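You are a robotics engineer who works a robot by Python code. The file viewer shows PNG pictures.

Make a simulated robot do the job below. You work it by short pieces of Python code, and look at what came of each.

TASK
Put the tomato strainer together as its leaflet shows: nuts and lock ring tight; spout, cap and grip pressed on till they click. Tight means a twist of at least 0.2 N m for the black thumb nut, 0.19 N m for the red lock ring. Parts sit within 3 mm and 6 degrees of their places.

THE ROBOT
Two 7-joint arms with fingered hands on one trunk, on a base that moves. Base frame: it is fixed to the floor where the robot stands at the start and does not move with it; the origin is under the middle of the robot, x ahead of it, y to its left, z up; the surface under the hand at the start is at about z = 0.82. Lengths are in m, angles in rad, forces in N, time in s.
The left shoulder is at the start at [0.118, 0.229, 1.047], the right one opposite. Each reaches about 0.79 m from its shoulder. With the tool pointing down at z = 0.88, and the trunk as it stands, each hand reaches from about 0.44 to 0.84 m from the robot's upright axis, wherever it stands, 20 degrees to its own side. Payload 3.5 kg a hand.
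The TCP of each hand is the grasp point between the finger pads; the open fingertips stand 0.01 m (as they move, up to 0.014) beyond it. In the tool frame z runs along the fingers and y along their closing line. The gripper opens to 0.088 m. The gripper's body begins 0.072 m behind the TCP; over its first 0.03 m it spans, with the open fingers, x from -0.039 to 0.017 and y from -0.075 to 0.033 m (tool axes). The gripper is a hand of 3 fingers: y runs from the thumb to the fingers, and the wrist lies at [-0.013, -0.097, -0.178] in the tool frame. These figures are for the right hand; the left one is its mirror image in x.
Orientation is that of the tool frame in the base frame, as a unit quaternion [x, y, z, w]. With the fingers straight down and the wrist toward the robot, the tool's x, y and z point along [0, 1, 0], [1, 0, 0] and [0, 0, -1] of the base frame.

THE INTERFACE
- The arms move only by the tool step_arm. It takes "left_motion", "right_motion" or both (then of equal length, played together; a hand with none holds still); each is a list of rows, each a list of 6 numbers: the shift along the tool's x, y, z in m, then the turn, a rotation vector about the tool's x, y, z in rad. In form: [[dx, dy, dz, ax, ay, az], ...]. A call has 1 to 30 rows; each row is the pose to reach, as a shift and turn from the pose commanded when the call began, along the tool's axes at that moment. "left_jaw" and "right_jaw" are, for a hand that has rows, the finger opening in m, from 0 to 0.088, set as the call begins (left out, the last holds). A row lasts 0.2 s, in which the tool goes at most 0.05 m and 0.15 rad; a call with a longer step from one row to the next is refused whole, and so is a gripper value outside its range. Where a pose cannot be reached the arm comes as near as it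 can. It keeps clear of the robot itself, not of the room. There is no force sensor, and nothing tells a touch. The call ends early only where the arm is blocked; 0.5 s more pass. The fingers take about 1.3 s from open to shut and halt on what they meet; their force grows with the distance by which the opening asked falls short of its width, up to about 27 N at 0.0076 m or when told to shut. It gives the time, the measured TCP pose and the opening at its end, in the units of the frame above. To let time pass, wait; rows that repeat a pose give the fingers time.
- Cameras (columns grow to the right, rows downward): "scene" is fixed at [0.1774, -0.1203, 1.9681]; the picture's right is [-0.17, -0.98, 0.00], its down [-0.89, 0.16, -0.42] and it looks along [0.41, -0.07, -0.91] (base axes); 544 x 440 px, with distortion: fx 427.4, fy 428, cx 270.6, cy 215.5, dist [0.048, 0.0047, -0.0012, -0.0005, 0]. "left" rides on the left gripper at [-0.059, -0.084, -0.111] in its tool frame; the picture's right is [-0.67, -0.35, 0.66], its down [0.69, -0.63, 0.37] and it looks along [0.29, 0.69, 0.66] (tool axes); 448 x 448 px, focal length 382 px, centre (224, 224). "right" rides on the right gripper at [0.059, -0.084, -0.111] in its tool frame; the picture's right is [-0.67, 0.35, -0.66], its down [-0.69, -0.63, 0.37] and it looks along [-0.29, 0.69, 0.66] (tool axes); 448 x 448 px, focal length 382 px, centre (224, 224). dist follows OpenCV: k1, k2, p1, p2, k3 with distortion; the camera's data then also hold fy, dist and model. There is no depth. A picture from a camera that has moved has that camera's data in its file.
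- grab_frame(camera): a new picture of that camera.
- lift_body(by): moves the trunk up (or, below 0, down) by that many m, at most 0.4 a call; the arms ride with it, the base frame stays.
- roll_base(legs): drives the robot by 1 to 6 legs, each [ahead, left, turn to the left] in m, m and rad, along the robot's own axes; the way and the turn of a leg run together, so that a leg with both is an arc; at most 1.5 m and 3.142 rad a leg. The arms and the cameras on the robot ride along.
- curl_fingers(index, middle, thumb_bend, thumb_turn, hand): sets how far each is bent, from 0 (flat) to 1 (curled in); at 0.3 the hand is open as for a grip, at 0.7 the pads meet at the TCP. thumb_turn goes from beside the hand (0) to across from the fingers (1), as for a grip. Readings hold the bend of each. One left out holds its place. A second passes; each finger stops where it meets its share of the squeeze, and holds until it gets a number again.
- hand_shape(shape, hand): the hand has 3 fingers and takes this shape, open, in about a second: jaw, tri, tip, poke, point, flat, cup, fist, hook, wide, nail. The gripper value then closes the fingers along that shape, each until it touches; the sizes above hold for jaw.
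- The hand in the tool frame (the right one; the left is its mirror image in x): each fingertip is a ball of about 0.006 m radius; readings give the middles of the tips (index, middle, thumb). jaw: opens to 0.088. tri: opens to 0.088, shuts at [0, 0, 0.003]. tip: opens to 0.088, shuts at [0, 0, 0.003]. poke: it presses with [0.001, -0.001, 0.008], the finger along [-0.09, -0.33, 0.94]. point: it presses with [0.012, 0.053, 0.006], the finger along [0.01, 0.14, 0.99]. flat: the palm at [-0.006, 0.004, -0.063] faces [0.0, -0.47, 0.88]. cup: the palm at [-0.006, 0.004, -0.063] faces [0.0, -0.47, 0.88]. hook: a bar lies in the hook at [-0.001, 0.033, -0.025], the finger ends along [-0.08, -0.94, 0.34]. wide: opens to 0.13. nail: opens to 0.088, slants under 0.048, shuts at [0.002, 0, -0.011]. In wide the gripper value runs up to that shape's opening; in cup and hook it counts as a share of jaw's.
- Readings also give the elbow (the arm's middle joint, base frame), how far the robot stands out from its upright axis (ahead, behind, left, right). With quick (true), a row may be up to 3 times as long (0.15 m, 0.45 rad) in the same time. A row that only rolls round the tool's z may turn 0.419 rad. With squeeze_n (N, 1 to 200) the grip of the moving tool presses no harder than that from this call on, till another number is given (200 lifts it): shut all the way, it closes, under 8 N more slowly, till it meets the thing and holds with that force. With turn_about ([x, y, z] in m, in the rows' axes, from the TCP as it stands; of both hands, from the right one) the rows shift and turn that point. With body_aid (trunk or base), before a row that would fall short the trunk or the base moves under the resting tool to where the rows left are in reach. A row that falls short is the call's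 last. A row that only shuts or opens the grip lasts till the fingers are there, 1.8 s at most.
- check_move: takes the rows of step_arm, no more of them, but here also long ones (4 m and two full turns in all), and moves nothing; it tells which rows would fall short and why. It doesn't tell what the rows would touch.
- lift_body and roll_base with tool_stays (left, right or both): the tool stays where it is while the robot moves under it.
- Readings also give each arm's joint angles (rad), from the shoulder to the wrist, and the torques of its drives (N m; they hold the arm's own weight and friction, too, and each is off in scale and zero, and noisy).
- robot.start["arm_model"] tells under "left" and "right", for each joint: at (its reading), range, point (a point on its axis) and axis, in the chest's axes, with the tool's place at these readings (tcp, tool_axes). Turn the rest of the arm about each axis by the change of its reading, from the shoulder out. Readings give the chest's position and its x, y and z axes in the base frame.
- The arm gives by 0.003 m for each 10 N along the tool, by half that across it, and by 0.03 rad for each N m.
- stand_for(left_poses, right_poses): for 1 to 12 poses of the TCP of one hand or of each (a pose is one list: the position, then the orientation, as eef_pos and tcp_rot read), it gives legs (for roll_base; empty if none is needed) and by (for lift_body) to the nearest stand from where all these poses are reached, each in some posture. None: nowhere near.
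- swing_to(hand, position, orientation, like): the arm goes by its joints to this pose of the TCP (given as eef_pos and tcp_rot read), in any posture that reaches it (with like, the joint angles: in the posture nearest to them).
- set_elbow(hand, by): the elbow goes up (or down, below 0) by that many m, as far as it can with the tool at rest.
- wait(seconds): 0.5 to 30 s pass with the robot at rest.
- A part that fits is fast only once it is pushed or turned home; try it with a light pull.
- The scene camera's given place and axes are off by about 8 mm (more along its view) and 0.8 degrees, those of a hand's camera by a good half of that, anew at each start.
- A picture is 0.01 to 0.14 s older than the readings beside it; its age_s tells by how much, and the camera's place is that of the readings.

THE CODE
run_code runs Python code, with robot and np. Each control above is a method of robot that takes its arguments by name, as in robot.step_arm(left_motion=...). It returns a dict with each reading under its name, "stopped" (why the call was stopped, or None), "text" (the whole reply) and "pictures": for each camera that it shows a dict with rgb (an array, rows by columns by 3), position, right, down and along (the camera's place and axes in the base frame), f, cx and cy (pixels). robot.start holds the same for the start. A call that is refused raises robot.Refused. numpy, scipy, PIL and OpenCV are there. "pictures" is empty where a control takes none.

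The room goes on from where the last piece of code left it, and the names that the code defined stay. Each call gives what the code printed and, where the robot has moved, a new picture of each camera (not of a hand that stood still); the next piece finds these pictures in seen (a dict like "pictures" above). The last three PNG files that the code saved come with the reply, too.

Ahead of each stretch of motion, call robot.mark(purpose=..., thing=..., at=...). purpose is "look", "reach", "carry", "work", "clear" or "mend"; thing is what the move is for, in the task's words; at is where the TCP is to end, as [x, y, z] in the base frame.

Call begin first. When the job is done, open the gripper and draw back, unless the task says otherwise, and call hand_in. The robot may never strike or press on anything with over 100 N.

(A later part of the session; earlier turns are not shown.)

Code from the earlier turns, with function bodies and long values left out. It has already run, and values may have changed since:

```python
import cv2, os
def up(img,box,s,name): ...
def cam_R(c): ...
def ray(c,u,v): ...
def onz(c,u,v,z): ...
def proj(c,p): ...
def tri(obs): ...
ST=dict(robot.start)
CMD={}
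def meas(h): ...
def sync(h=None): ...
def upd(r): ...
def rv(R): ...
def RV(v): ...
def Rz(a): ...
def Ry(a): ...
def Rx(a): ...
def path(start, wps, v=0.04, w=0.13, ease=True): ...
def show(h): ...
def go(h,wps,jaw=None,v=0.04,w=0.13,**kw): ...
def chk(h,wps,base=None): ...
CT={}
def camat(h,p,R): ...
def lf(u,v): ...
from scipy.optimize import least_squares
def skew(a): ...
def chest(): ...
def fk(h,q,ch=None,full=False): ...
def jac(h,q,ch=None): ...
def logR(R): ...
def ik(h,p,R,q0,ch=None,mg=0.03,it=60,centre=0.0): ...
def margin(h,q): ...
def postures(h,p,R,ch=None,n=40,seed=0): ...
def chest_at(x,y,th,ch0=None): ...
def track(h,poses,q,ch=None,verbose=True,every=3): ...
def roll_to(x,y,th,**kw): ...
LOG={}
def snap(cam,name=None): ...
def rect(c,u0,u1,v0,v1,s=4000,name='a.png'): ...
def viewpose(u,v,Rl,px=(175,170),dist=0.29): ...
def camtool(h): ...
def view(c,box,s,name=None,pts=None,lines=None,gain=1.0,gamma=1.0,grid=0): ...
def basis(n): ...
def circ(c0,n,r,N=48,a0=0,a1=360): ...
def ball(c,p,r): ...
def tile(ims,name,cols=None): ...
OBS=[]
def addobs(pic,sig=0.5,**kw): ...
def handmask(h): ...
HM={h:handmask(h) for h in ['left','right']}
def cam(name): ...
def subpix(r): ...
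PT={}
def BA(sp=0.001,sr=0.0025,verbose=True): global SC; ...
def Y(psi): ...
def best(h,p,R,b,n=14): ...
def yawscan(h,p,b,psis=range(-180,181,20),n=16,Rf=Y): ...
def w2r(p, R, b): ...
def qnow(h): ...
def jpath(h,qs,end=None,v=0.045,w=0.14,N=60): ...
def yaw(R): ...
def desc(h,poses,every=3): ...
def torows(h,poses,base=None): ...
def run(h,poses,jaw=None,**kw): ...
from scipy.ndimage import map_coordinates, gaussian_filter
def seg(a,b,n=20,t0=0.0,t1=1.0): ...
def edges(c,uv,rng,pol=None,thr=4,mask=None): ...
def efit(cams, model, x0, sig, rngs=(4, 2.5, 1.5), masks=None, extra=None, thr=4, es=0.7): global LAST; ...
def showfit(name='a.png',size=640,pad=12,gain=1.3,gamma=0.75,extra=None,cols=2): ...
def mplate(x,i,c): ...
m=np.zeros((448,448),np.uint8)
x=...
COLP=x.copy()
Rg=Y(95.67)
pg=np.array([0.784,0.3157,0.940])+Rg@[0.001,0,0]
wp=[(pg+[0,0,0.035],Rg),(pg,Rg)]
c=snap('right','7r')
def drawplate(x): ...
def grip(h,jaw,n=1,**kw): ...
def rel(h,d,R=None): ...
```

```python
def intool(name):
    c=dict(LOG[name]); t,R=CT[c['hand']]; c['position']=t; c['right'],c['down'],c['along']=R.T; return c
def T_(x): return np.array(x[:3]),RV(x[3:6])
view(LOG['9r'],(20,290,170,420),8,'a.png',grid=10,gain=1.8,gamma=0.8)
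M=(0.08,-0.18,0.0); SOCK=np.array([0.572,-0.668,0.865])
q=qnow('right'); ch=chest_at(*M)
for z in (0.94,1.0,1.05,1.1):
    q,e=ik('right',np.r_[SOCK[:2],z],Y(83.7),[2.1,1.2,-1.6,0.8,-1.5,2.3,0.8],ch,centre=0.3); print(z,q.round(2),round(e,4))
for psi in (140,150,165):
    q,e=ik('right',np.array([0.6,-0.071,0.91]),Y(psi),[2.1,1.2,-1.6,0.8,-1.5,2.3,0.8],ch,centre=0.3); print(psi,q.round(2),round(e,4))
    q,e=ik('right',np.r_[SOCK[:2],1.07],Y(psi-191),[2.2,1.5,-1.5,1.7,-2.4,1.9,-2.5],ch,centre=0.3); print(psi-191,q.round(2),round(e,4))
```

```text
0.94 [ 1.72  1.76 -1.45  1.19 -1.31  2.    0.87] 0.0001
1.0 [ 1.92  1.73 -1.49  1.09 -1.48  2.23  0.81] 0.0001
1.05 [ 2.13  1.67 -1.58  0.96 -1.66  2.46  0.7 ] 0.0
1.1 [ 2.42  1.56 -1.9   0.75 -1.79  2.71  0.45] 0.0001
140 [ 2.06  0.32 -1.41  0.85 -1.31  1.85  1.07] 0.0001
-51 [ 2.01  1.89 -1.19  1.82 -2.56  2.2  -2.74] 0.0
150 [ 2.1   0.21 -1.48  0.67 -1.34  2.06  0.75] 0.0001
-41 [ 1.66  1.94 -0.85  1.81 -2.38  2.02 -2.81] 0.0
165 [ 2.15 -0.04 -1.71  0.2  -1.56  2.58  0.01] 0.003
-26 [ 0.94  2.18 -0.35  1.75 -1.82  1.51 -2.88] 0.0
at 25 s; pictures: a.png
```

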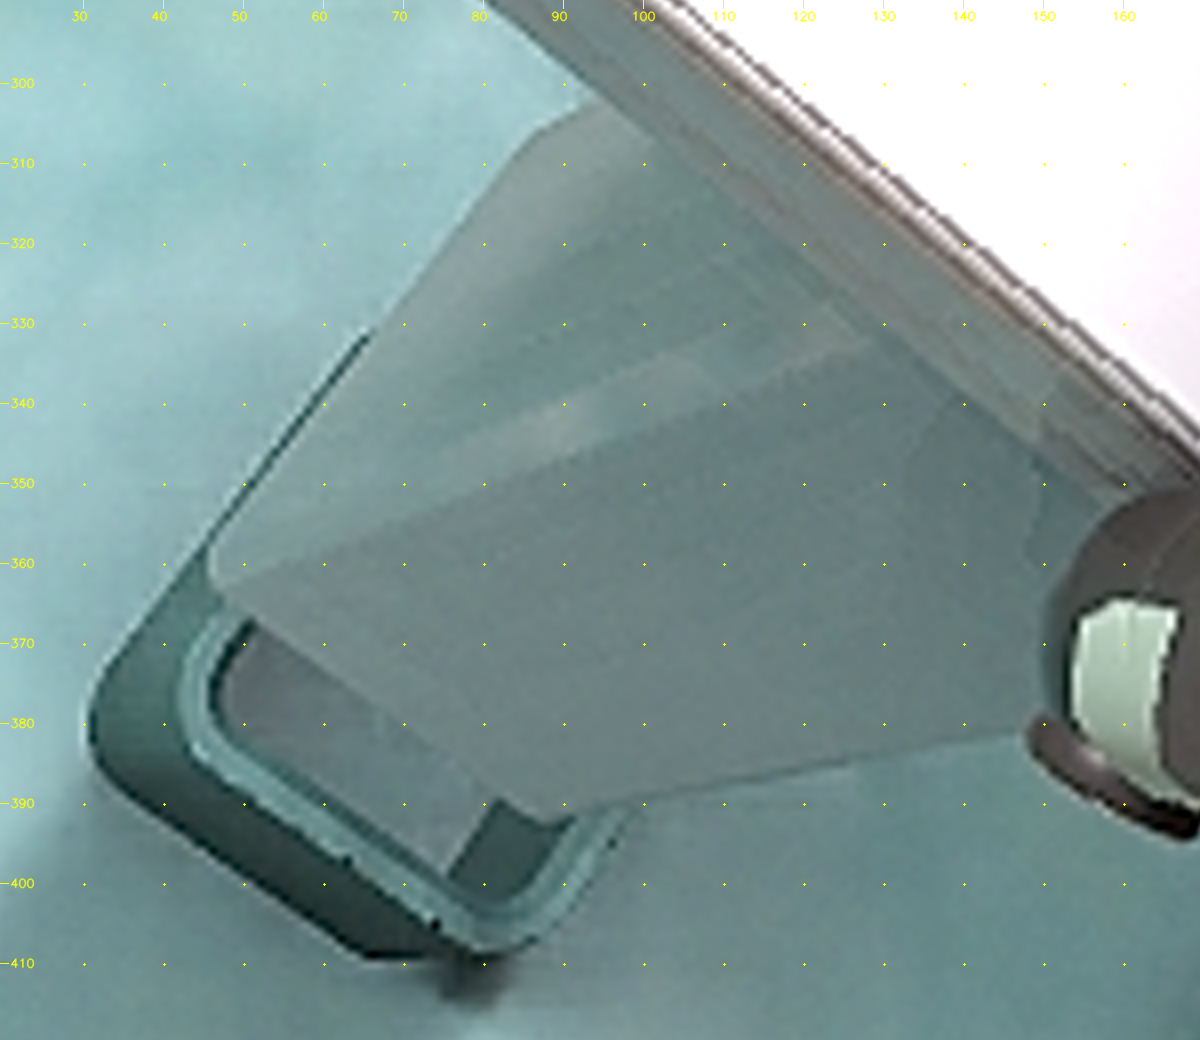

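```python
def mcol(x,i,c):
    p,R=T_(x); P_=lambda a,b,z:p+R@np.array([a,b,z]); l,w,a,b,L=0.078,0.025,x[6]/2,x[7]/2,x[8]
    # tool-like axes: z down, origin on plate top
    out=[seg(P_(l,-w,0),P_(l,w,0),14,.25,.9),seg(P_(l,w,0),P_(-l,w,0),25,.03,.42),seg(P_(l,-w,.008),P_(-l,-w,.008),25,.05,.42),seg(P_(-l,-w,0),P_(-l,w,0),10,.1,.55),
      seg(P_(a,-b,L),P_(a,b,L),14,.12,.88),seg(P_(a,-b,L),P_(-a,-b,L),14,.12,.88),seg(P_(-a,-b,L),P_(-a,-b,0),14,.06,.5)]
    return out
ct9=intool('9r'); xcol=efit([ct9],mcol,[-0.001,-0.0025,-0.001,0,0,0,0.034,0.04,0.113],[.003,.003,.003,.02,.02,.02,.005,.005,.002],rngs=(7,4,2,1.5),thr=2); showfit(size=1100)
mid=(np.array([0.725,0.15,1.065]),Y(107))
robot.mark(purpose='carry',thing='column',at=[0.572,-0.668,1.0])
r=robot.check_move(right_motion=torows('right',[mid])); print(r['text'])
if 'every row' in r['text']:
    go('right',[mid],v=0.04)
    roll_to(*M); show('right'); snap('right','10r'); snap('left','10l'); snap('scene','10s')
    chk('right',[(np.array([0.59,-0.62,1.05]),Y(83.7)),(np.array([0.572,-0.668,1.01]),Y(83.7)),(np.array([0.572,-0.668,0.94]),Y(83.7))])
```

```text
fit [-0.0027 -0.0041 -0.0034 -0.0004  0.0135 -0.007   0.0302  0.0361  0.117 ] 
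 sd [0.0001 0.0002 0.0002 0.0068 0.004  0.0031 0.0003 0.0011 0.0014] n 118 rms 0.51
every row is in reach
right fingertips at the last pose, as now bent (base frame): [[0.714, 0.176, 1.062], [0.727, 0.181, 1.062], [0.736, 0.122, 1.063]]
right t 26.0 pos [0.7253 0.1516 1.0638] err [ 0.3  1.6 -1.2] rot err [-0.0339  0.2267 -0.0915] gap 0.0384 
   q [1.578, 1.098, -0.335, 1.37, -2.19, 2.365, 1.684] tau [11.26, 8.37, 4.31, 0.85, 0.65, 0.07, 0.03]
base [0.0848, -0.1851, 0.008] stands [0.604, 0.257, 0.423, 0.501] t 28.6
right t 28.6 pos [ 0.6512 -0.4297  1.0633] err [0. 0. 0.] rot err [0. 0. 0.] gap 0.0384 
   q [1.58, 1.098, -0.337, 1.368, -2.19, 2.365, 1.684] tau [11.78, 7.28, 4.41, 0.91, 0.57, 0.06, 0.09]
every row is in reach
right fingertips at the last pose, as now bent (base frame): [[0.57, -0.642, 0.938], [0.584, -0.643, 0.938], [0.567, -0.7, 0.939]]
at 29 s; pictures: scene, right, left, a.png
```

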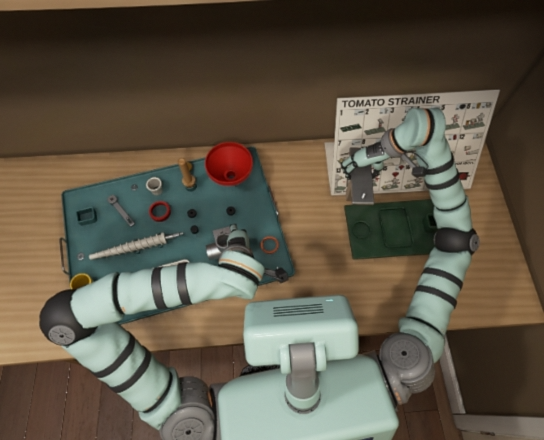

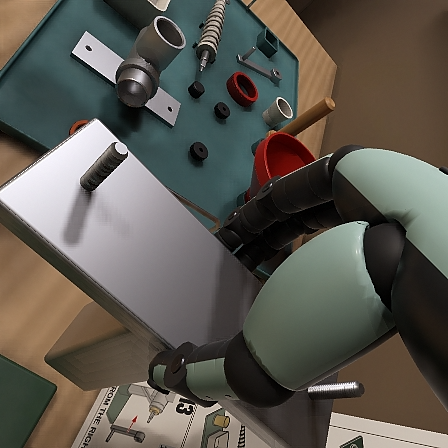

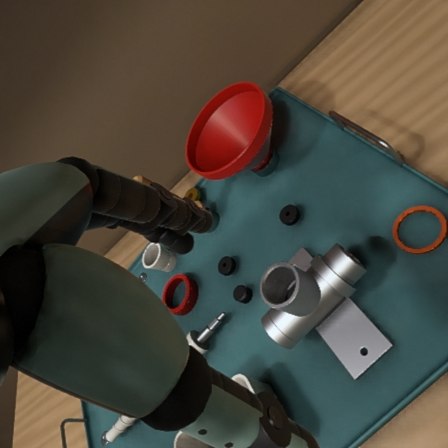

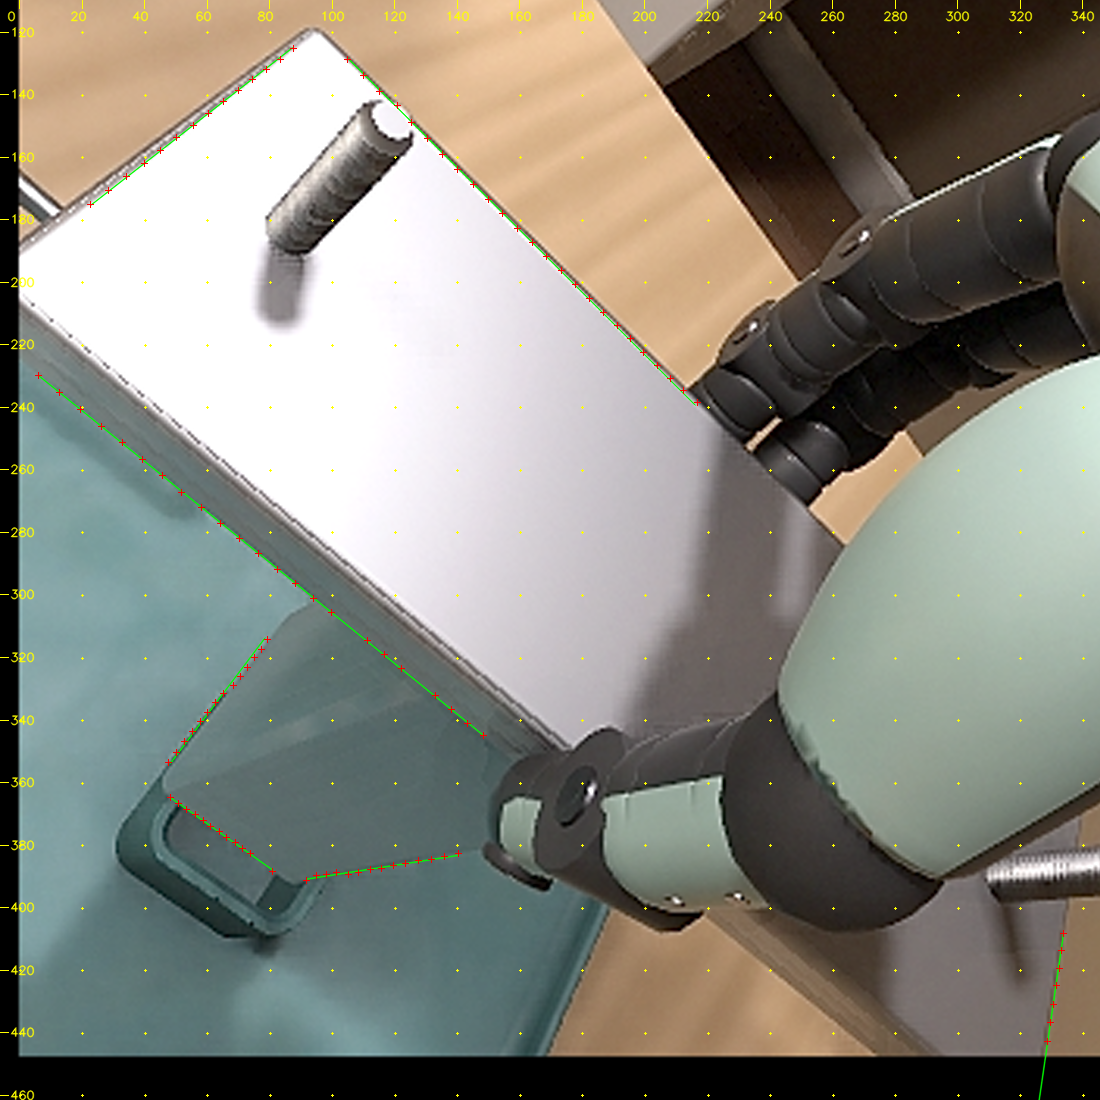

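```python
robot.mark(purpose='carry',thing='column',at=[0.572,-0.668,1.0])
Rg=Y(83.7); pg=np.array([0.572,-0.668,1.003])-Rg@[-0.002,-0.003,0]
go('right',[(pg+[0.012,0.04,0.04],Rg),(pg,Rg)]); snap('right','11r')
print(ST['right_elbow'],ST['stands out'])
view(LOG['11r'],(0,270,170,440),7,'a.png',grid=10,gain=2,gamma=0.75);
```

```text
right t 30.7 pos [ 0.5725 -0.6651  1.0049] err [ 2.1587 -0.3014  1.9   ] rot err [-0.1081  0.1207  0.1119] gap 0.0384 
   q [1.133, 1.632, -0.36, 1.157, -1.913, 2.484, 0.852] tau [7.21, 15.16, 5.33, 0.41, 0.88, 0.54, 0.12]
[0.3102, -0.6976, 1.0665] [0.539, 0.257, 0.423, 0.638]
at 31 s; pictures: scene, right, a.png
```

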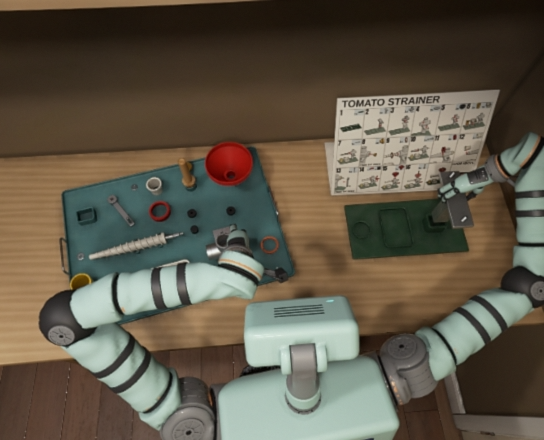

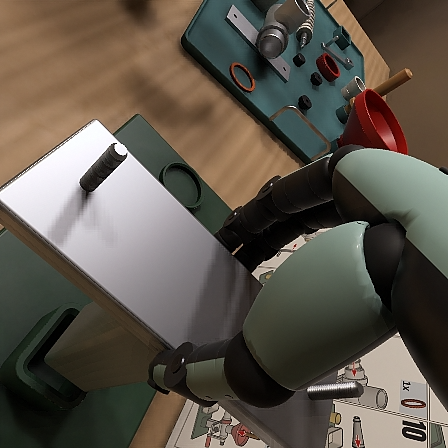

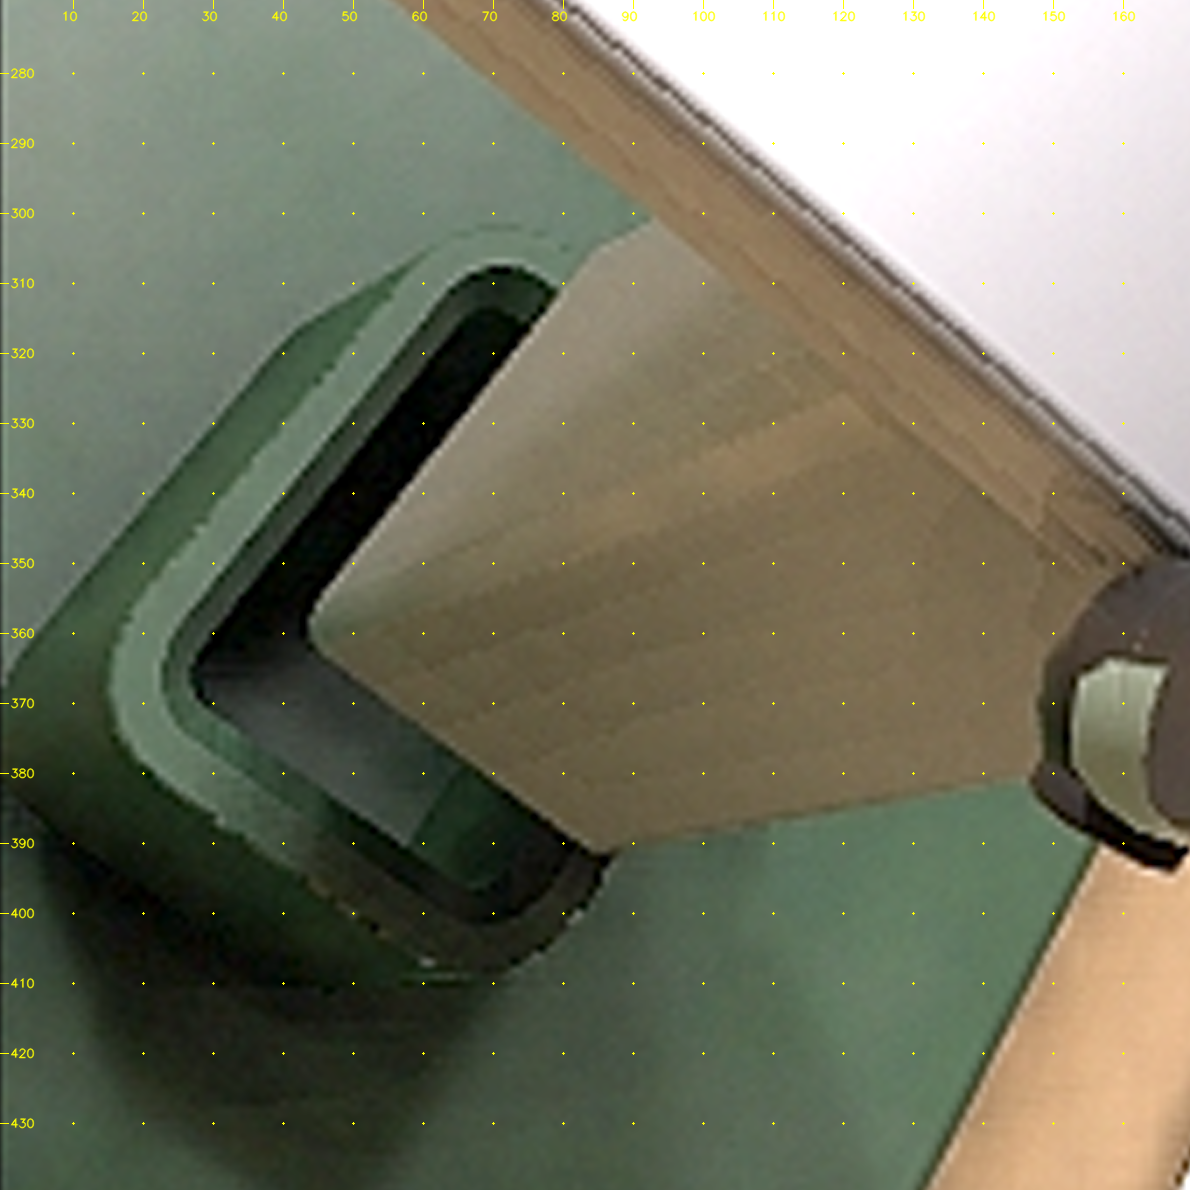

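```python
def rrect(c0,yw,a,b,t0=.18,t1=.82,n=12):
    R=Rz(yw); P_=lambda i,j:np.array(c0)+R@np.array([i*a/2,j*b/2,0])
    return [seg(P_(-1,-1),P_(-1,1),n,t0,t1),seg(P_(-1,1),P_(1,1),n,t0,t1),seg(P_(1,1),P_(1,-1),n,t0,t1),seg(P_(1,-1),P_(-1,-1),n,t0,t1)] # near,left,far,right
def msock(x,i,c):
    top=rrect(x[:3],x[3],x[4],x[5]); inn=rrect(x[:3]-[0,0,x[7]],x[3],x[4]-2*x[6],x[5]-2*x[6])
    if i==0: return [top[0],top[3],top[1][:3],top[2][-3:],inn[0],inn[3]]
    return [top[0],top[1],inn[2],inn[3]]
xs=efit([cam('11r'),cam('1r')],msock,[0.5725,-0.667,0.865,-6.3,0.036,0.046,0.0025,0.003],[.004,.004,.004,1,.004,.004,.001,.001],rngs=(2.5,2,1.5,1.2),thr=2); showfit('a.png',gain=2)
def mcol(x,i,c):
    p,R=T_(x); P_=lambda a,b,z:p+R@np.array([a,b,z]); l,w,a,b,L=0.078,0.025,0.015,0.02,x[6]
    return [seg(P_(l,-w,0),P_(l,w,0),14,.25,.9),seg(P_(l,w,0),P_(-l,w,0),25,.03,.42),seg(P_(l,-w,.008),P_(-l,-w,.008),25,.05,.42),
      seg(P_(a,-b,L),P_(a,b,L),14,.12,.88),seg(P_(a,-b,L),P_(-a,-b,L),14,.12,.88),seg(P_(-a,-b,L),P_(-a,-b,0),14,.06,.5),seg(P_(a,b,L),P_(a,b,0),5,.03,.1)]
xcol=efit([intool('11r')],mcol,np.r_[xcol[:6],0.117],[.003,.003,.003,.03,.03,.03,.003],rngs=(4,2,1.5),thr=2); showfit('b.png',size=1100)
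p,R=LOG['11r']['tool']; po,Ro=T_(xcol); print('post bottom',p+R@(po+Ro@[0,0,xcol[6]]),'top',p+R@po,'axes',R@Ro,yaw(R@Ro))
```

```text
fit [ 0.5726 -0.6685  0.8681 -6.2457  0.0378  0.0469  0.0031  0.0031] 
 sd [0.0002 0.0001 0.0004 0.3552 0.0004 0.0003 0.0001 0.0005] n 107 rms 0.30
fit [-0.0018 -0.0042 -0.0026 -0.0341 -0.0024  0.012   0.1245] 
 sd [0.0001 0.0001 0.0002 0.003  0.0027 0.0027 0.0014] n 115 rms 0.47
post bottom [ 0.5744 -0.6655  0.8831] top [ 0.5739 -0.6694  1.0075] axes [[-0.9928  0.1197  0.0042]
 [ 0.1198  0.9923  0.0317]
 [-0.0004  0.032  -0.9995]] 83.12224128826317
at 31 s; pictures: a.png, b.png
```

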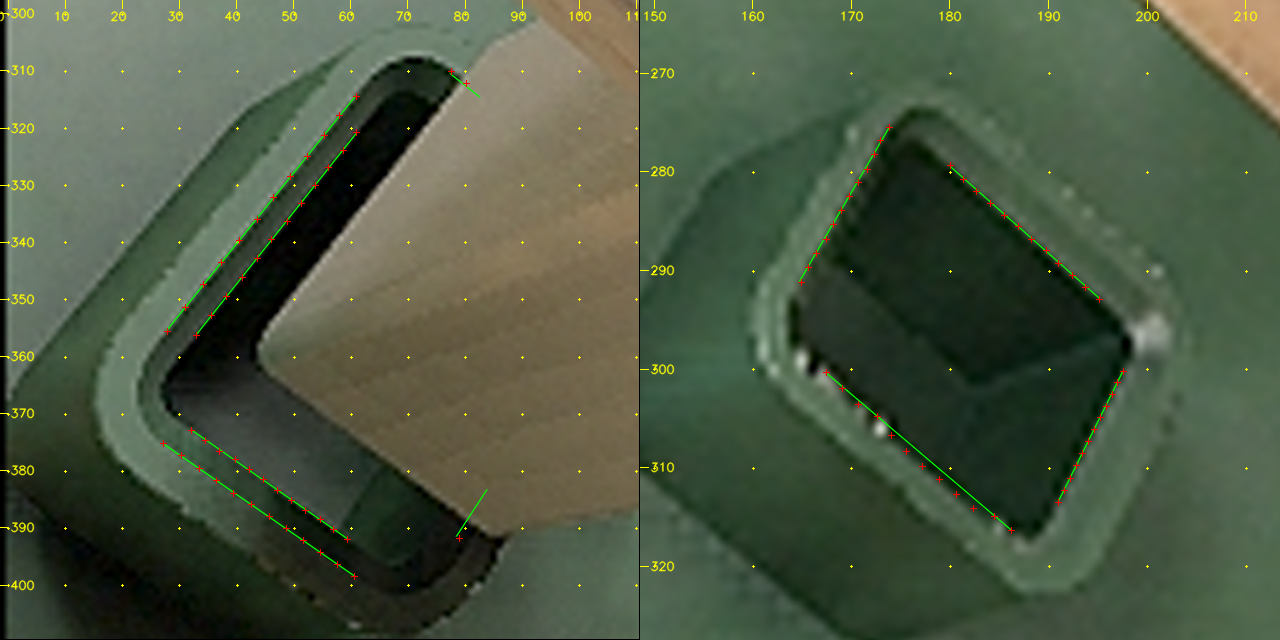

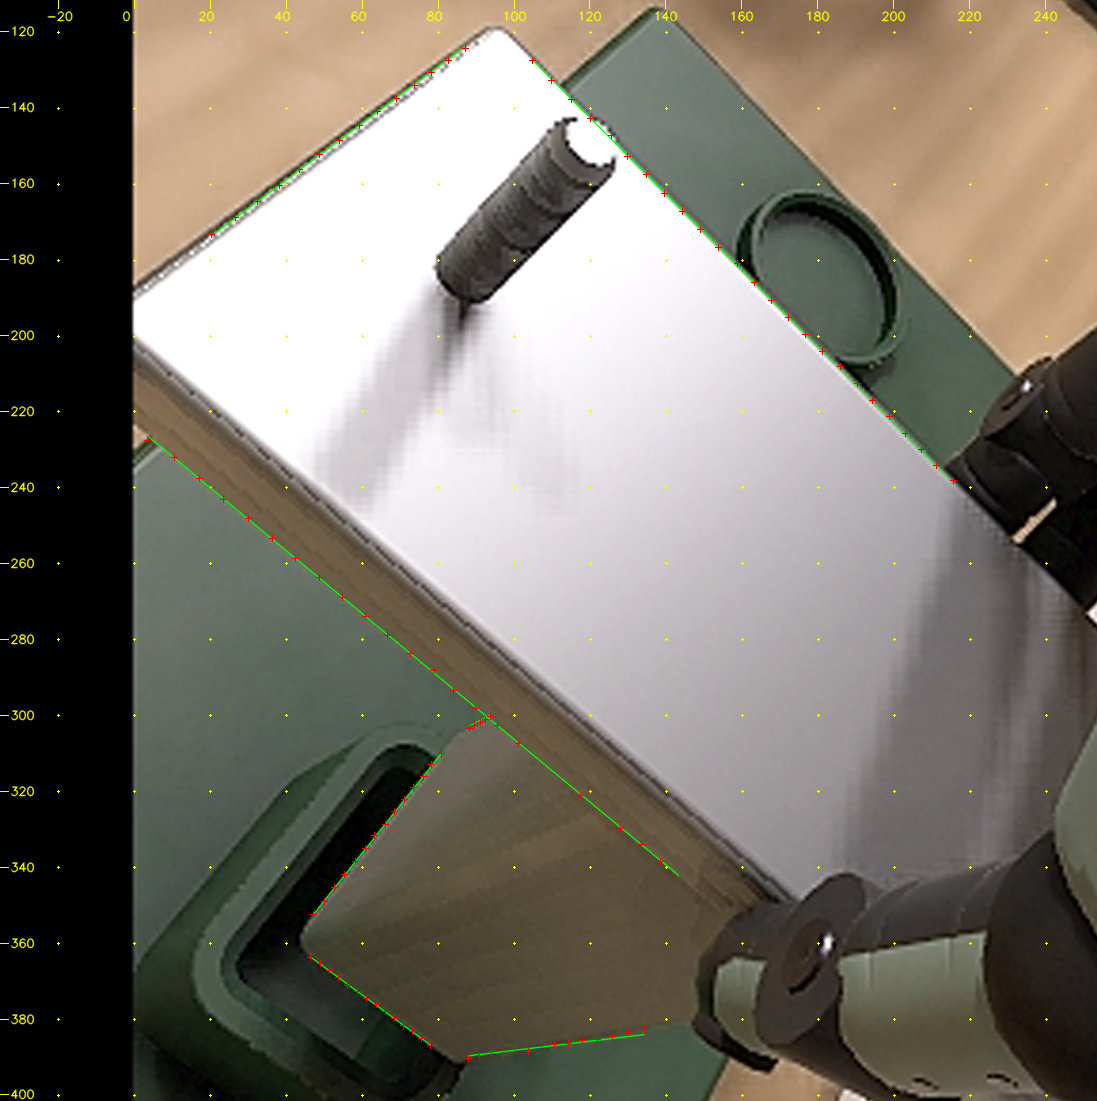

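```python
def mcol2(x,i,c): return mcol(np.r_[x,0.116],i,c)[:5]
xcol=efit([intool('11r')],mcol2,[-0.002,-0.004,-0.003,0,0,0],[.003,.003,.003,.01,.01,.02],rngs=(4,2,1.5),thr=2)
p,R=LOG['11r']['tool']; po,Ro=T_(xcol); foot=p+R@(po+Ro@[0,0,0.116]); print('post bottom',foot,'top',p+R@po,'axis',(R@Ro)[:,2],yaw(R@Ro))
SOCK=xs[:3].copy(); YA=-6.25
d=np.r_[(SOCK-foot)[:2],0]; print(d)
robot.mark(purpose='carry',thing='column',at=[0.571,-0.666,0.945])
go('right',[rel('right',d+[0,0,-0.01]),rel('right',d+[0,0,-0.04])],v=0.01); snap('right','12r')
view(LOG['12r'],(0,100,300,448),3.5,'a.png',grid=20,gain=1.6,gamma=0.75);
```

```text
fit [-0.0021 -0.0043 -0.0028 -0.0164  0.0139  0.0047] 
 sd [0.0001 0.0001 0.0002 0.0013 0.0013 0.0025] n 94 rms 0.42
post bottom [ 0.5725 -0.6677  0.8917] top [ 0.5741 -0.6696  1.0077] axis [-0.0141  0.0159 -0.9998] 83.53470422194322
[ 0.0002 -0.0007  0.    ]
right t 32.8 pos [ 0.5697 -0.6662  0.9638] err [-0.8019 -0.6661  0.8   ] rot err [-0.1144  0.0063  0.1119] gap 0.0384 
   q [0.911, 1.621, -0.229, 1.229, -1.801, 2.323, 0.934] tau [7.54, 16.74, 5.4, 0.44, 1.07, 0.89, 0.17]
at 33 s; pictures: scene, right, a.png
```

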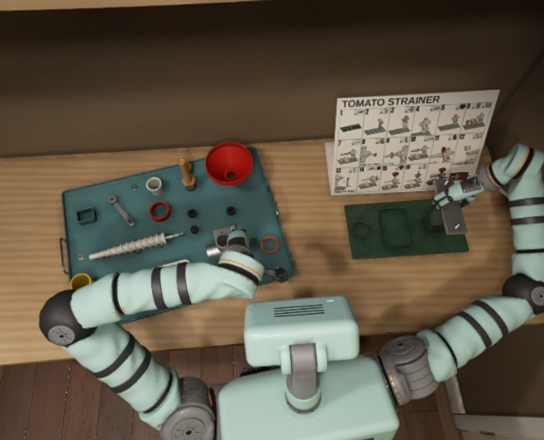

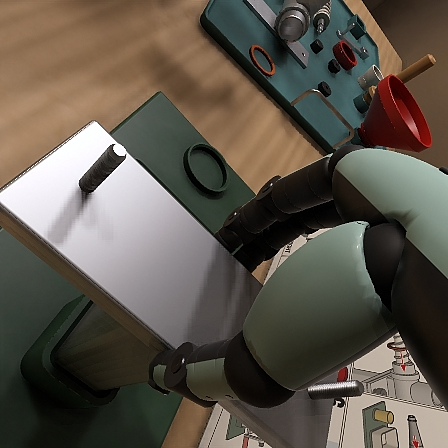

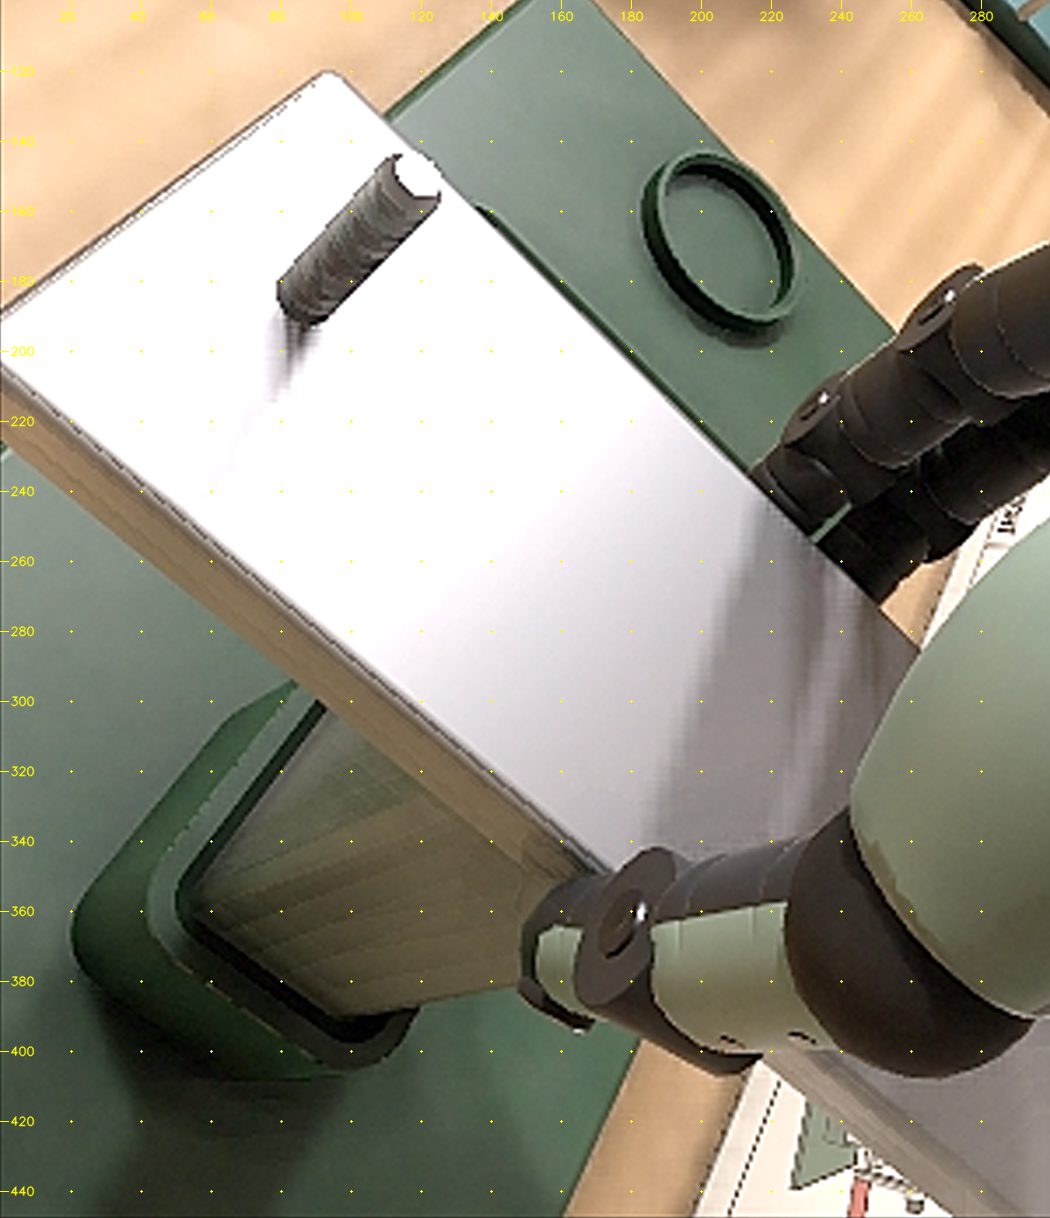

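```python
def tau(h): return np.array(ST[h+'_joint torques'])
def wrench(h,t0):
    p,R,J,_=jac(h,qnow(h)); W=1/np.array([1,1,.6,.6,.15,.15,.08]); A=-J.T*W[:,None]
    A2=np.vstack([A,np.diag([.02]*3+[1.0]*3)]); return np.linalg.lstsq(A2,np.r_[(tau(h)-t0)*W,np.zeros(6)],rcond=None)[0]
t0=tau('right')
robot.mark(purpose='work',thing='column',at=[0.571,-0.666,0.943])
go('right',[rel('right',[0,0,-0.025])],v=0.008); print('wrench on hand',wrench('right',t0).round(2)); snap('right','13r')
xc=efit([intool('13r')],lambda x,i,c:mcol2(x,i,c)[:3],xcol,[.003,.003,.003,.01,.01,.02],rngs=(4,2,1.5),thr=2)
p,R=LOG['13r']['tool']; print('top',p+R@xc[:3])
```

```text
right t 34.1 pos [ 0.5692 -0.6653  0.9454] err [-1.3019  0.2339  7.4   ] rot err [-0.2415 -0.2163 -0.0088] gap 0.0388 
   q [0.833, 1.606, -0.19, 1.248, -1.77, 2.258, 0.953] tau [2.3, 10.79, 0.98, 0.81, -0.42, 0.38, 0.11]
wrench on hand [ 0.26 -0.55 15.42  0.07 -0.38 -0.21]
fit [-0.0029 -0.0052 -0.005  -0.0172 -0.001  -0.0032] 
 sd [0.0001 0.0003 0.0006 0.0097 0.0063 0.0039] n 68 rms 0.33
top [ 0.5715 -0.6708  0.9504]
at 34 s; pictures: scene, right
```

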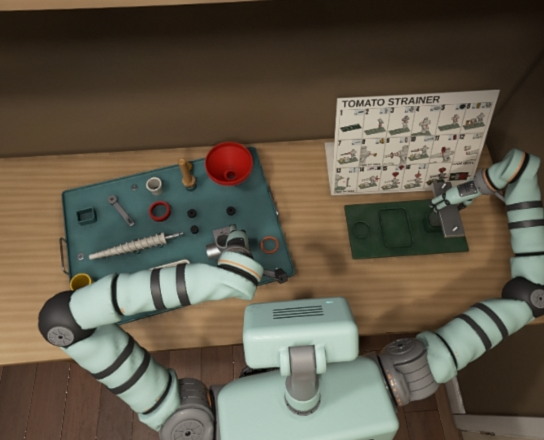

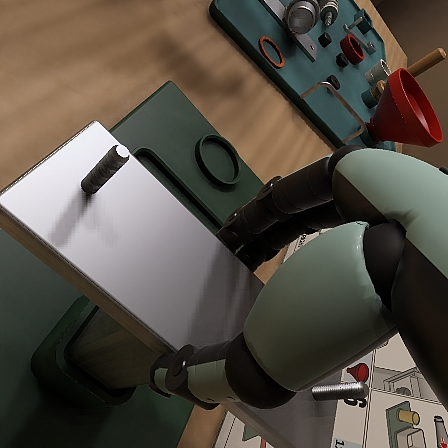

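```python
def online(c,u,v,p0,d):
    o,r=ray(c,u,v); A=np.c_[r,-np.array(d,float)]; s=np.linalg.lstsq(A,np.array(p0)-o,rcond=None)[0]; q=np.array(p0)+s[1]*np.array(d); return q,np.linalg.norm(o+s[0]*r-q)
RA=Rz(YA)
def A_(a,b,z): return np.r_[(SOCK+RA@[a,b,0])[:2],z]
print('socket floor',online(cam('1r'),182.6,302.4,A_(0.0158,-0.0203,0),[0,0,1]))
c=cam('11r'); o,r=ray(c,58.5,390); n=RA[:,0]; print('socket floor 2',o+r*((A_(0.0158,0,0)-o)@n)/(r@n))
c=cam('9r'); o,r=ray(c,78,394.5); n=Rz(5.67)[:,0]; print('holder floor',o+r*((COLP[:3]+0.0158*n-o)@n)/(r@n))
print(LOG['7r']['tool'][0],LOG['8r']['tool'][0],LOG['13r']['tool'][0])
for n in ['8r','12r','13r']:
    xc=efit([intool(n)],lambda x,i,c:mcol2(x,i,c)[:3],[-0.002,-0.0043,-0.003,0,0,0],[.003,.003,.003,.003,.003,.02],rngs=(4,2,1.5),thr=2); p,R=LOG[n]['tool']; print(n,p+R@xc[:3])
```

```text
socket floor (array([ 0.5861, -0.6904,  0.8302]), np.float64(0.0006361748394677769))
socket floor 2 [ 0.5869 -0.6837  0.8391]
holder floor [0.801  0.3043 0.8268]
[0.7828 0.3173 0.9403] [0.7829 0.3168 0.9402] [ 0.5692 -0.6653  0.9454]
fit [-0.0018 -0.0047 -0.0047 -0.0002  0.0004  0.0044] 
 sd [0.0001 0.0002 0.0003 0.003  0.0028 0.0026] n 69 rms 0.31
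8r [0.7852 0.3124 0.945 ]
fit [-0.0023 -0.005  -0.0043  0.     -0.0016  0.0046] 
 sd [0.0001 0.0002 0.0003 0.003  0.0028 0.0026] n 70 rms 0.29
12r [ 0.5714 -0.6715  0.9681]
fit [-0.003  -0.0057 -0.006  -0.0002 -0.0011 -0.003 ] 
 sd [0.0001 0.0002 0.0003 0.003  0.0028 0.0026] n 69 rms 0.32
13r [ 0.5716 -0.6713  0.9514]
at 34 s; pictures: none, as the robot has not moved
```

```python
def resample(start,wps,n,v,w):
    pts=[start]+[(np.array(p,float),R) for p,R in wps]
    L=[max(np.linalg.norm(b[0]-a[0])/v,np.linalg.norm(rv(a[1].T@b[1]))/w,1e-6) for a,b in zip(pts,pts[1:])]; cum=np.r_[0,np.cumsum(L)]
    wts=np.ones(n); 
    if n>2: wts[0]=0.55; wts[-1]=0.45
    out=[]
    for x in np.cumsum(wts)/wts.sum()*cum[-1]:
        i=min(np.searchsorted(cum,x-1e-9,side='right')-1,len(L)-1); t=(x-cum[i])/L[i]; a,b=pts[i],pts[i+1]
        out.append((a[0]+t*(b[0]-a[0]),a[1]@RV(t*rv(a[1].T@b[1]))))
    return out
def run2(L,Rr,ljaw=None,rjaw=None,**kw):
    n=max(len(L),len(Rr)); L=L+[L[-1]]*(n-len(L)); Rr=Rr+[Rr[-1]]*(n-len(Rr))
    while L:
        k=min(30,len(L))
        for h,ps in (('left',L),('right',Rr)):
            big=np.nonzero(np.linalg.norm(np.array(torows(h,ps[:k]))[:,3:],axis=1)>2.9)[0]
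            if len(big): k=big[0]
        a=dict(left_motion=torows('left',L[:k]),right_motion=torows('right',Rr[:k]))
        if ljaw is not None: a['left_jaw']=float(ljaw)
        if rjaw is not None: a['right_jaw']=float(rjaw)
        ljaw=rjaw=None
        r=upd(robot.step_arm(**a,**kw))
        if r['stopped']: print(r['text']); sync(); return r
        CMD['left'],CMD['right']=L[k-1],Rr[k-1]; L,Rr=L[k:],Rr[k:]
    show('left');show('right'); return r
def smooth(start,wps,rad=0.04,k=5):
    # round the corners of a polyline of poses
    pts=[start]+[(np.array(p,float),R) for p,R in wps]; out=[]
    def lerp(a,b,t): return a[0]+t*(b[0]-a[0]),a[1]@RV(t*rv(a[1].T@b[1]))
    for a,b,c in zip(pts,pts[1:],pts[2:]):
        ta=min(0.45,rad/max(np.linalg.norm(a[0]-b[0]),1e-6)); tc=min(0.45,rad/max(np.linalg.norm(c[0]-b[0]),1e-6)); A,C=lerp(b,a,ta),lerp(b,c,tc)
        out+=[lerp(lerp(A,b,t),lerp(b,C,t),t) for t in np.linspace(0,1,k)]
    return out+[pts[-1]]
def flow(h,wps,v=0.045,w=0.14,rad=0.04): return path(CMD[h],smooth(CMD[h],wps,rad),v,w)
def chkrows(h,rows):
    k=int(np.ceil(len(rows)/29)); r=robot.check_move(**{h+'_motion':torows(h,rows[k-1:-1:k]+[rows[-1]])}); t=r['text'].split('\n')[0]; print(h,len(rows),'rows:',t); return 'every row' in t
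robot.mark(purpose='clear',thing='column',at=[0.57,-0.665,1.0])
run('right',[rel('right',[0,0,0.005]),rel('right',[0,0,0.007])],jaw=0.07); show('right'); snap('right','14r')
HOU=np.array([0.600,-0.0705,0.925])
Rr=flow('right',[rel('right',[0,0,0.06]),(np.array([0.60,-0.35,1.0]),Y(125)),(HOU+[0,-0.01,0.04],Y(148))])
Lp=resample(CMD['left'],[rel('left',[0.02,0.135,0])],8,0.04,0.13)
print(chkrows('right',Rr),chkrows('left',Lp))
```

```text
right t 35.0 pos [ 0.5692 -0.6653  0.9449] err [-1.3019  0.2339 -0.1   ] rot err [-0.2289  0.0126 -0.0088] gap 0.0527 
   q [0.834, 1.609, -0.192, 1.251, -1.766, 2.26, 0.955] tau [5.91, 15.91, 4.25, 0.73, 0.39, 0.26, 0.08]
right 16 rows: every row is in reach
left 8 rows: every row is in reach
True True
at 35 s; pictures: scene, right
```

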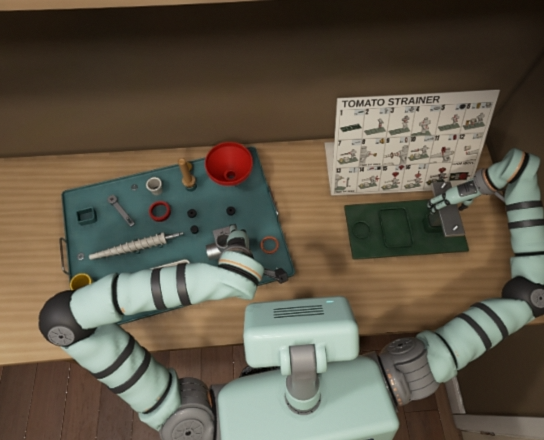

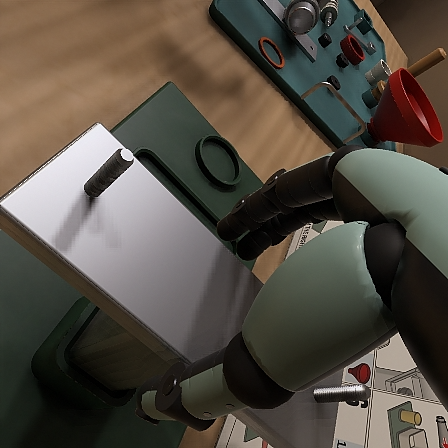

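```python
snap('right','14r')
robot.mark(purpose='reach',thing='housing',at=[0.6,-0.07,0.907])
run2(Lp,Rr); snap('right','15r'); snap('left','15l'); snap('scene','15s'); print(ST['right_elbow'],ST['left_elbow'],ST['stands out'])
view(LOG['15r'],(0,100,300,448),3.5,'a.png',grid=20,gain=1.3,gamma=0.8);
```

```text
left t 39.5 pos [0.5061 0.0213 1.1051] err [-1.5  1.5  0.7] rot err [-0.1621 -0.0005  0.0002] gap 0.0878 
   q [2.496, 1.58, -1.279, 2.22, 2.47, -1.998, 1.873] tau [7.06, -2.41, 3.71, -3.88, -0.31, -0.06, 0.0]
right t 39.5 pos [ 0.5993 -0.0776  0.965 ] err [-0.7  2.9 -0. ] rot err [-0.2005 -0.1111 -0.3583] gap 0.0684 
   q [1.983, 0.215, -0.892, 0.766, -2.014, 2.347, 0.84] tau [11.86, 5.93, 3.17, 0.79, 0.39, 0.26, 0.07]
[0.5001, -0.3272, 1.0662] [0.316, 0.2859, 1.19] [0.659, 0.257, 0.533, 0.306]
at 39 s; pictures: scene, right, left, a.png
```

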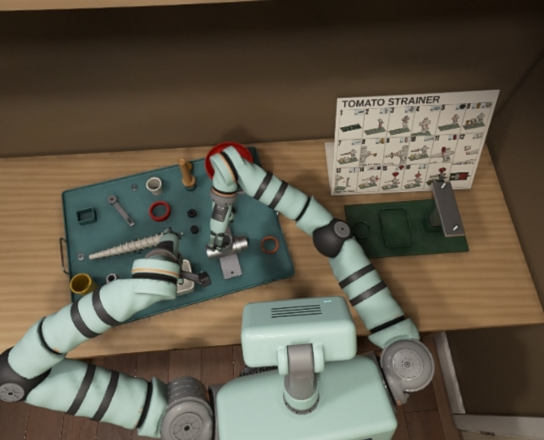

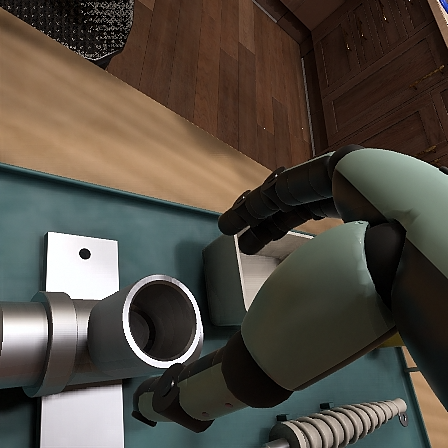

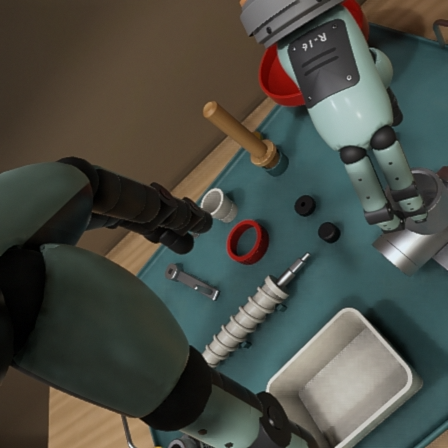

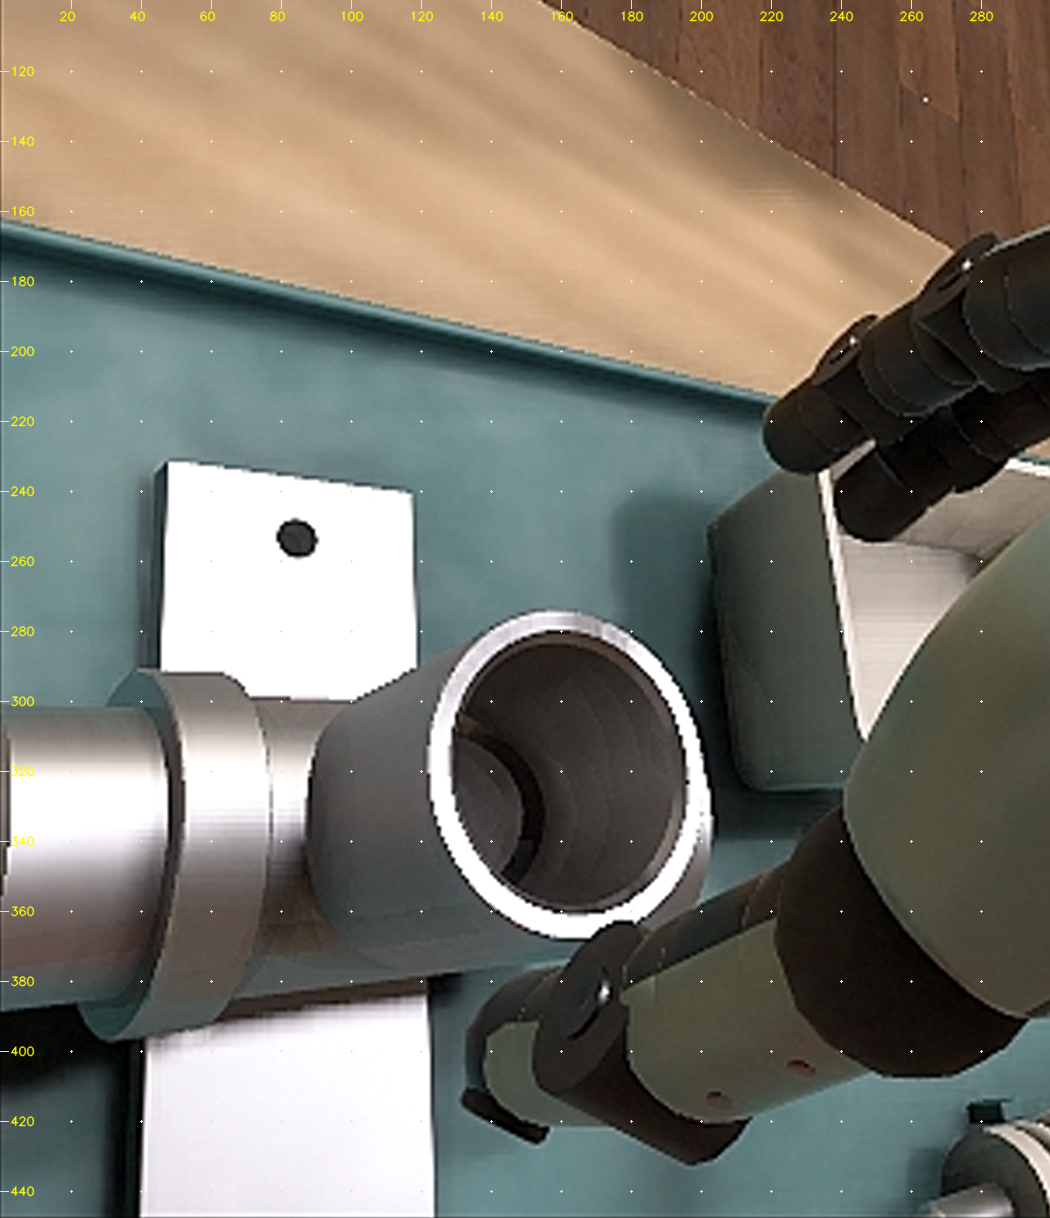

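```python
def sil(c,a,b,r1,r2=None,n=10,t0=.1,t1=.9):
    a=np.array(a,float);b=np.array(b,float); r2=r1 if r2 is None else r2; L=np.linalg.norm(b-a); ax=(b-a)/L; o=np.array(c['position'])-a; s=o@ax; w=o-s*ax; D=np.linalg.norm(w); w/=D; v=np.cross(ax,w)
    ca=np.clip((r1+(r2-r1)*s/L)/D,-1,1); sa=np.sqrt(1-ca*ca)
    return [seg(a+r1*(ca*w+k*sa*v),b+r2*(ca*w+k*sa*v),n,t0,t1) for k in (1,-1)]
def arc(c,c0,n,r,half=80,N=16,far=False,off=0):
    n=np.array(n,float); n/=np.linalg.norm(n); w=np.array(c['position'])-c0; w-=n*(w@n); w/=np.linalg.norm(w); w=-w if far else w; v=np.cross(n,w); t=np.radians(off+np.linspace(-half,half,N))[:,None]
    return np.array(c0)+r*(np.cos(t)*w+np.sin(t)*v)
def circobs(pic,name,r,n=(0,0,1),sig=0.5,half=180,far=False,p=None,rngs=(3,2,1.2),fr=0.0005,mask=True):
    c=cam(pic); p=PT[name] if p is None else np.array(p); d=p-c['position']; a,b,_=basis(d)
    import io,contextlib
    with contextlib.redirect_stdout(io.StringIO()):
        x=efit([c],lambda x,i,c:[arc(c,p+x[0]*a+x[1]*b,n,x[2],half,40,far)],[0,0,r],[.004,.004,fr],rngs=rngs,masks=[HM[c['hand']] if 'hand' in c and mask else None])
    uv=proj(c,p+x[0]*a+x[1]*b); OBS[:]=[o for o in OBS if o[:2]!=(pic,name)]; OBS.append((pic,name,uv[0],uv[1],sig)); print(pic,name,uv.round(1),(x*1000).round(1)); return LAST[0]
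addobs('15r',0.5,fhole=(84.3,253.3),fnr=(48,231.2),fnl=(117.4,240.3))
FL=[circobs('15r','htop',0.021,rngs=(5,3,1.5),fr=0.002)]
for pic in ['0l','1l','10l','10r']: FL.append(circobs(pic,'htop',0.021,half=110,far=True,fr=0.001))
for pic in ['1l','10l','5r','11r']: FL.append(circobs(pic,'gasket',0.024,half=110,far=True,fr=0.002))
LAST=FL; showfit('a.png',size=400,cols=3)
view(LOG['10l'],(130,170,448,400),4,'b.png',grid=10,gain=1.3,gamma=0.8,pts=proj(cam('10l'),np.array([PT[n] for n in ['nutA','nutB','cap','fhole','fnr','fnl','ffr','atip','ring','spout']])))
view(LOG['15l'],(150,90,360,320),5,'c.png',grid=10,gain=1.3,gamma=0.8,pts=proj(cam('15l'),np.array([PT[n] for n in ['nutB','cap','atip','ring','spout','pusher','crankhole']])));
```

```text
15r htop [166.9 317.4] [ 0.9  0.1 20.3]
0l htop [373.1  93.7] [ 1.1 -1.1 20.4]
1l htop [190.9 293. ] [-3.1  0.8 20.7]
10l htop [279.6 287.2] [-1.7  1.5 19.8]
10r htop [167.8  32. ] [-1.8  2.4 20. ]
1l gasket [306.3 233.8] [ 1.9 -0.7 22.8]
10l gasket [420.5 227.3] [ 1.6 -1.1 22.8]
5r gasket [ 76.9 133.7] [ 0.5  2.5 23.8]
11r gasket [241.2  76.7] [-1.4 -0.4 24.2]
at 39 s; pictures: a.png, b.png, c.png
```

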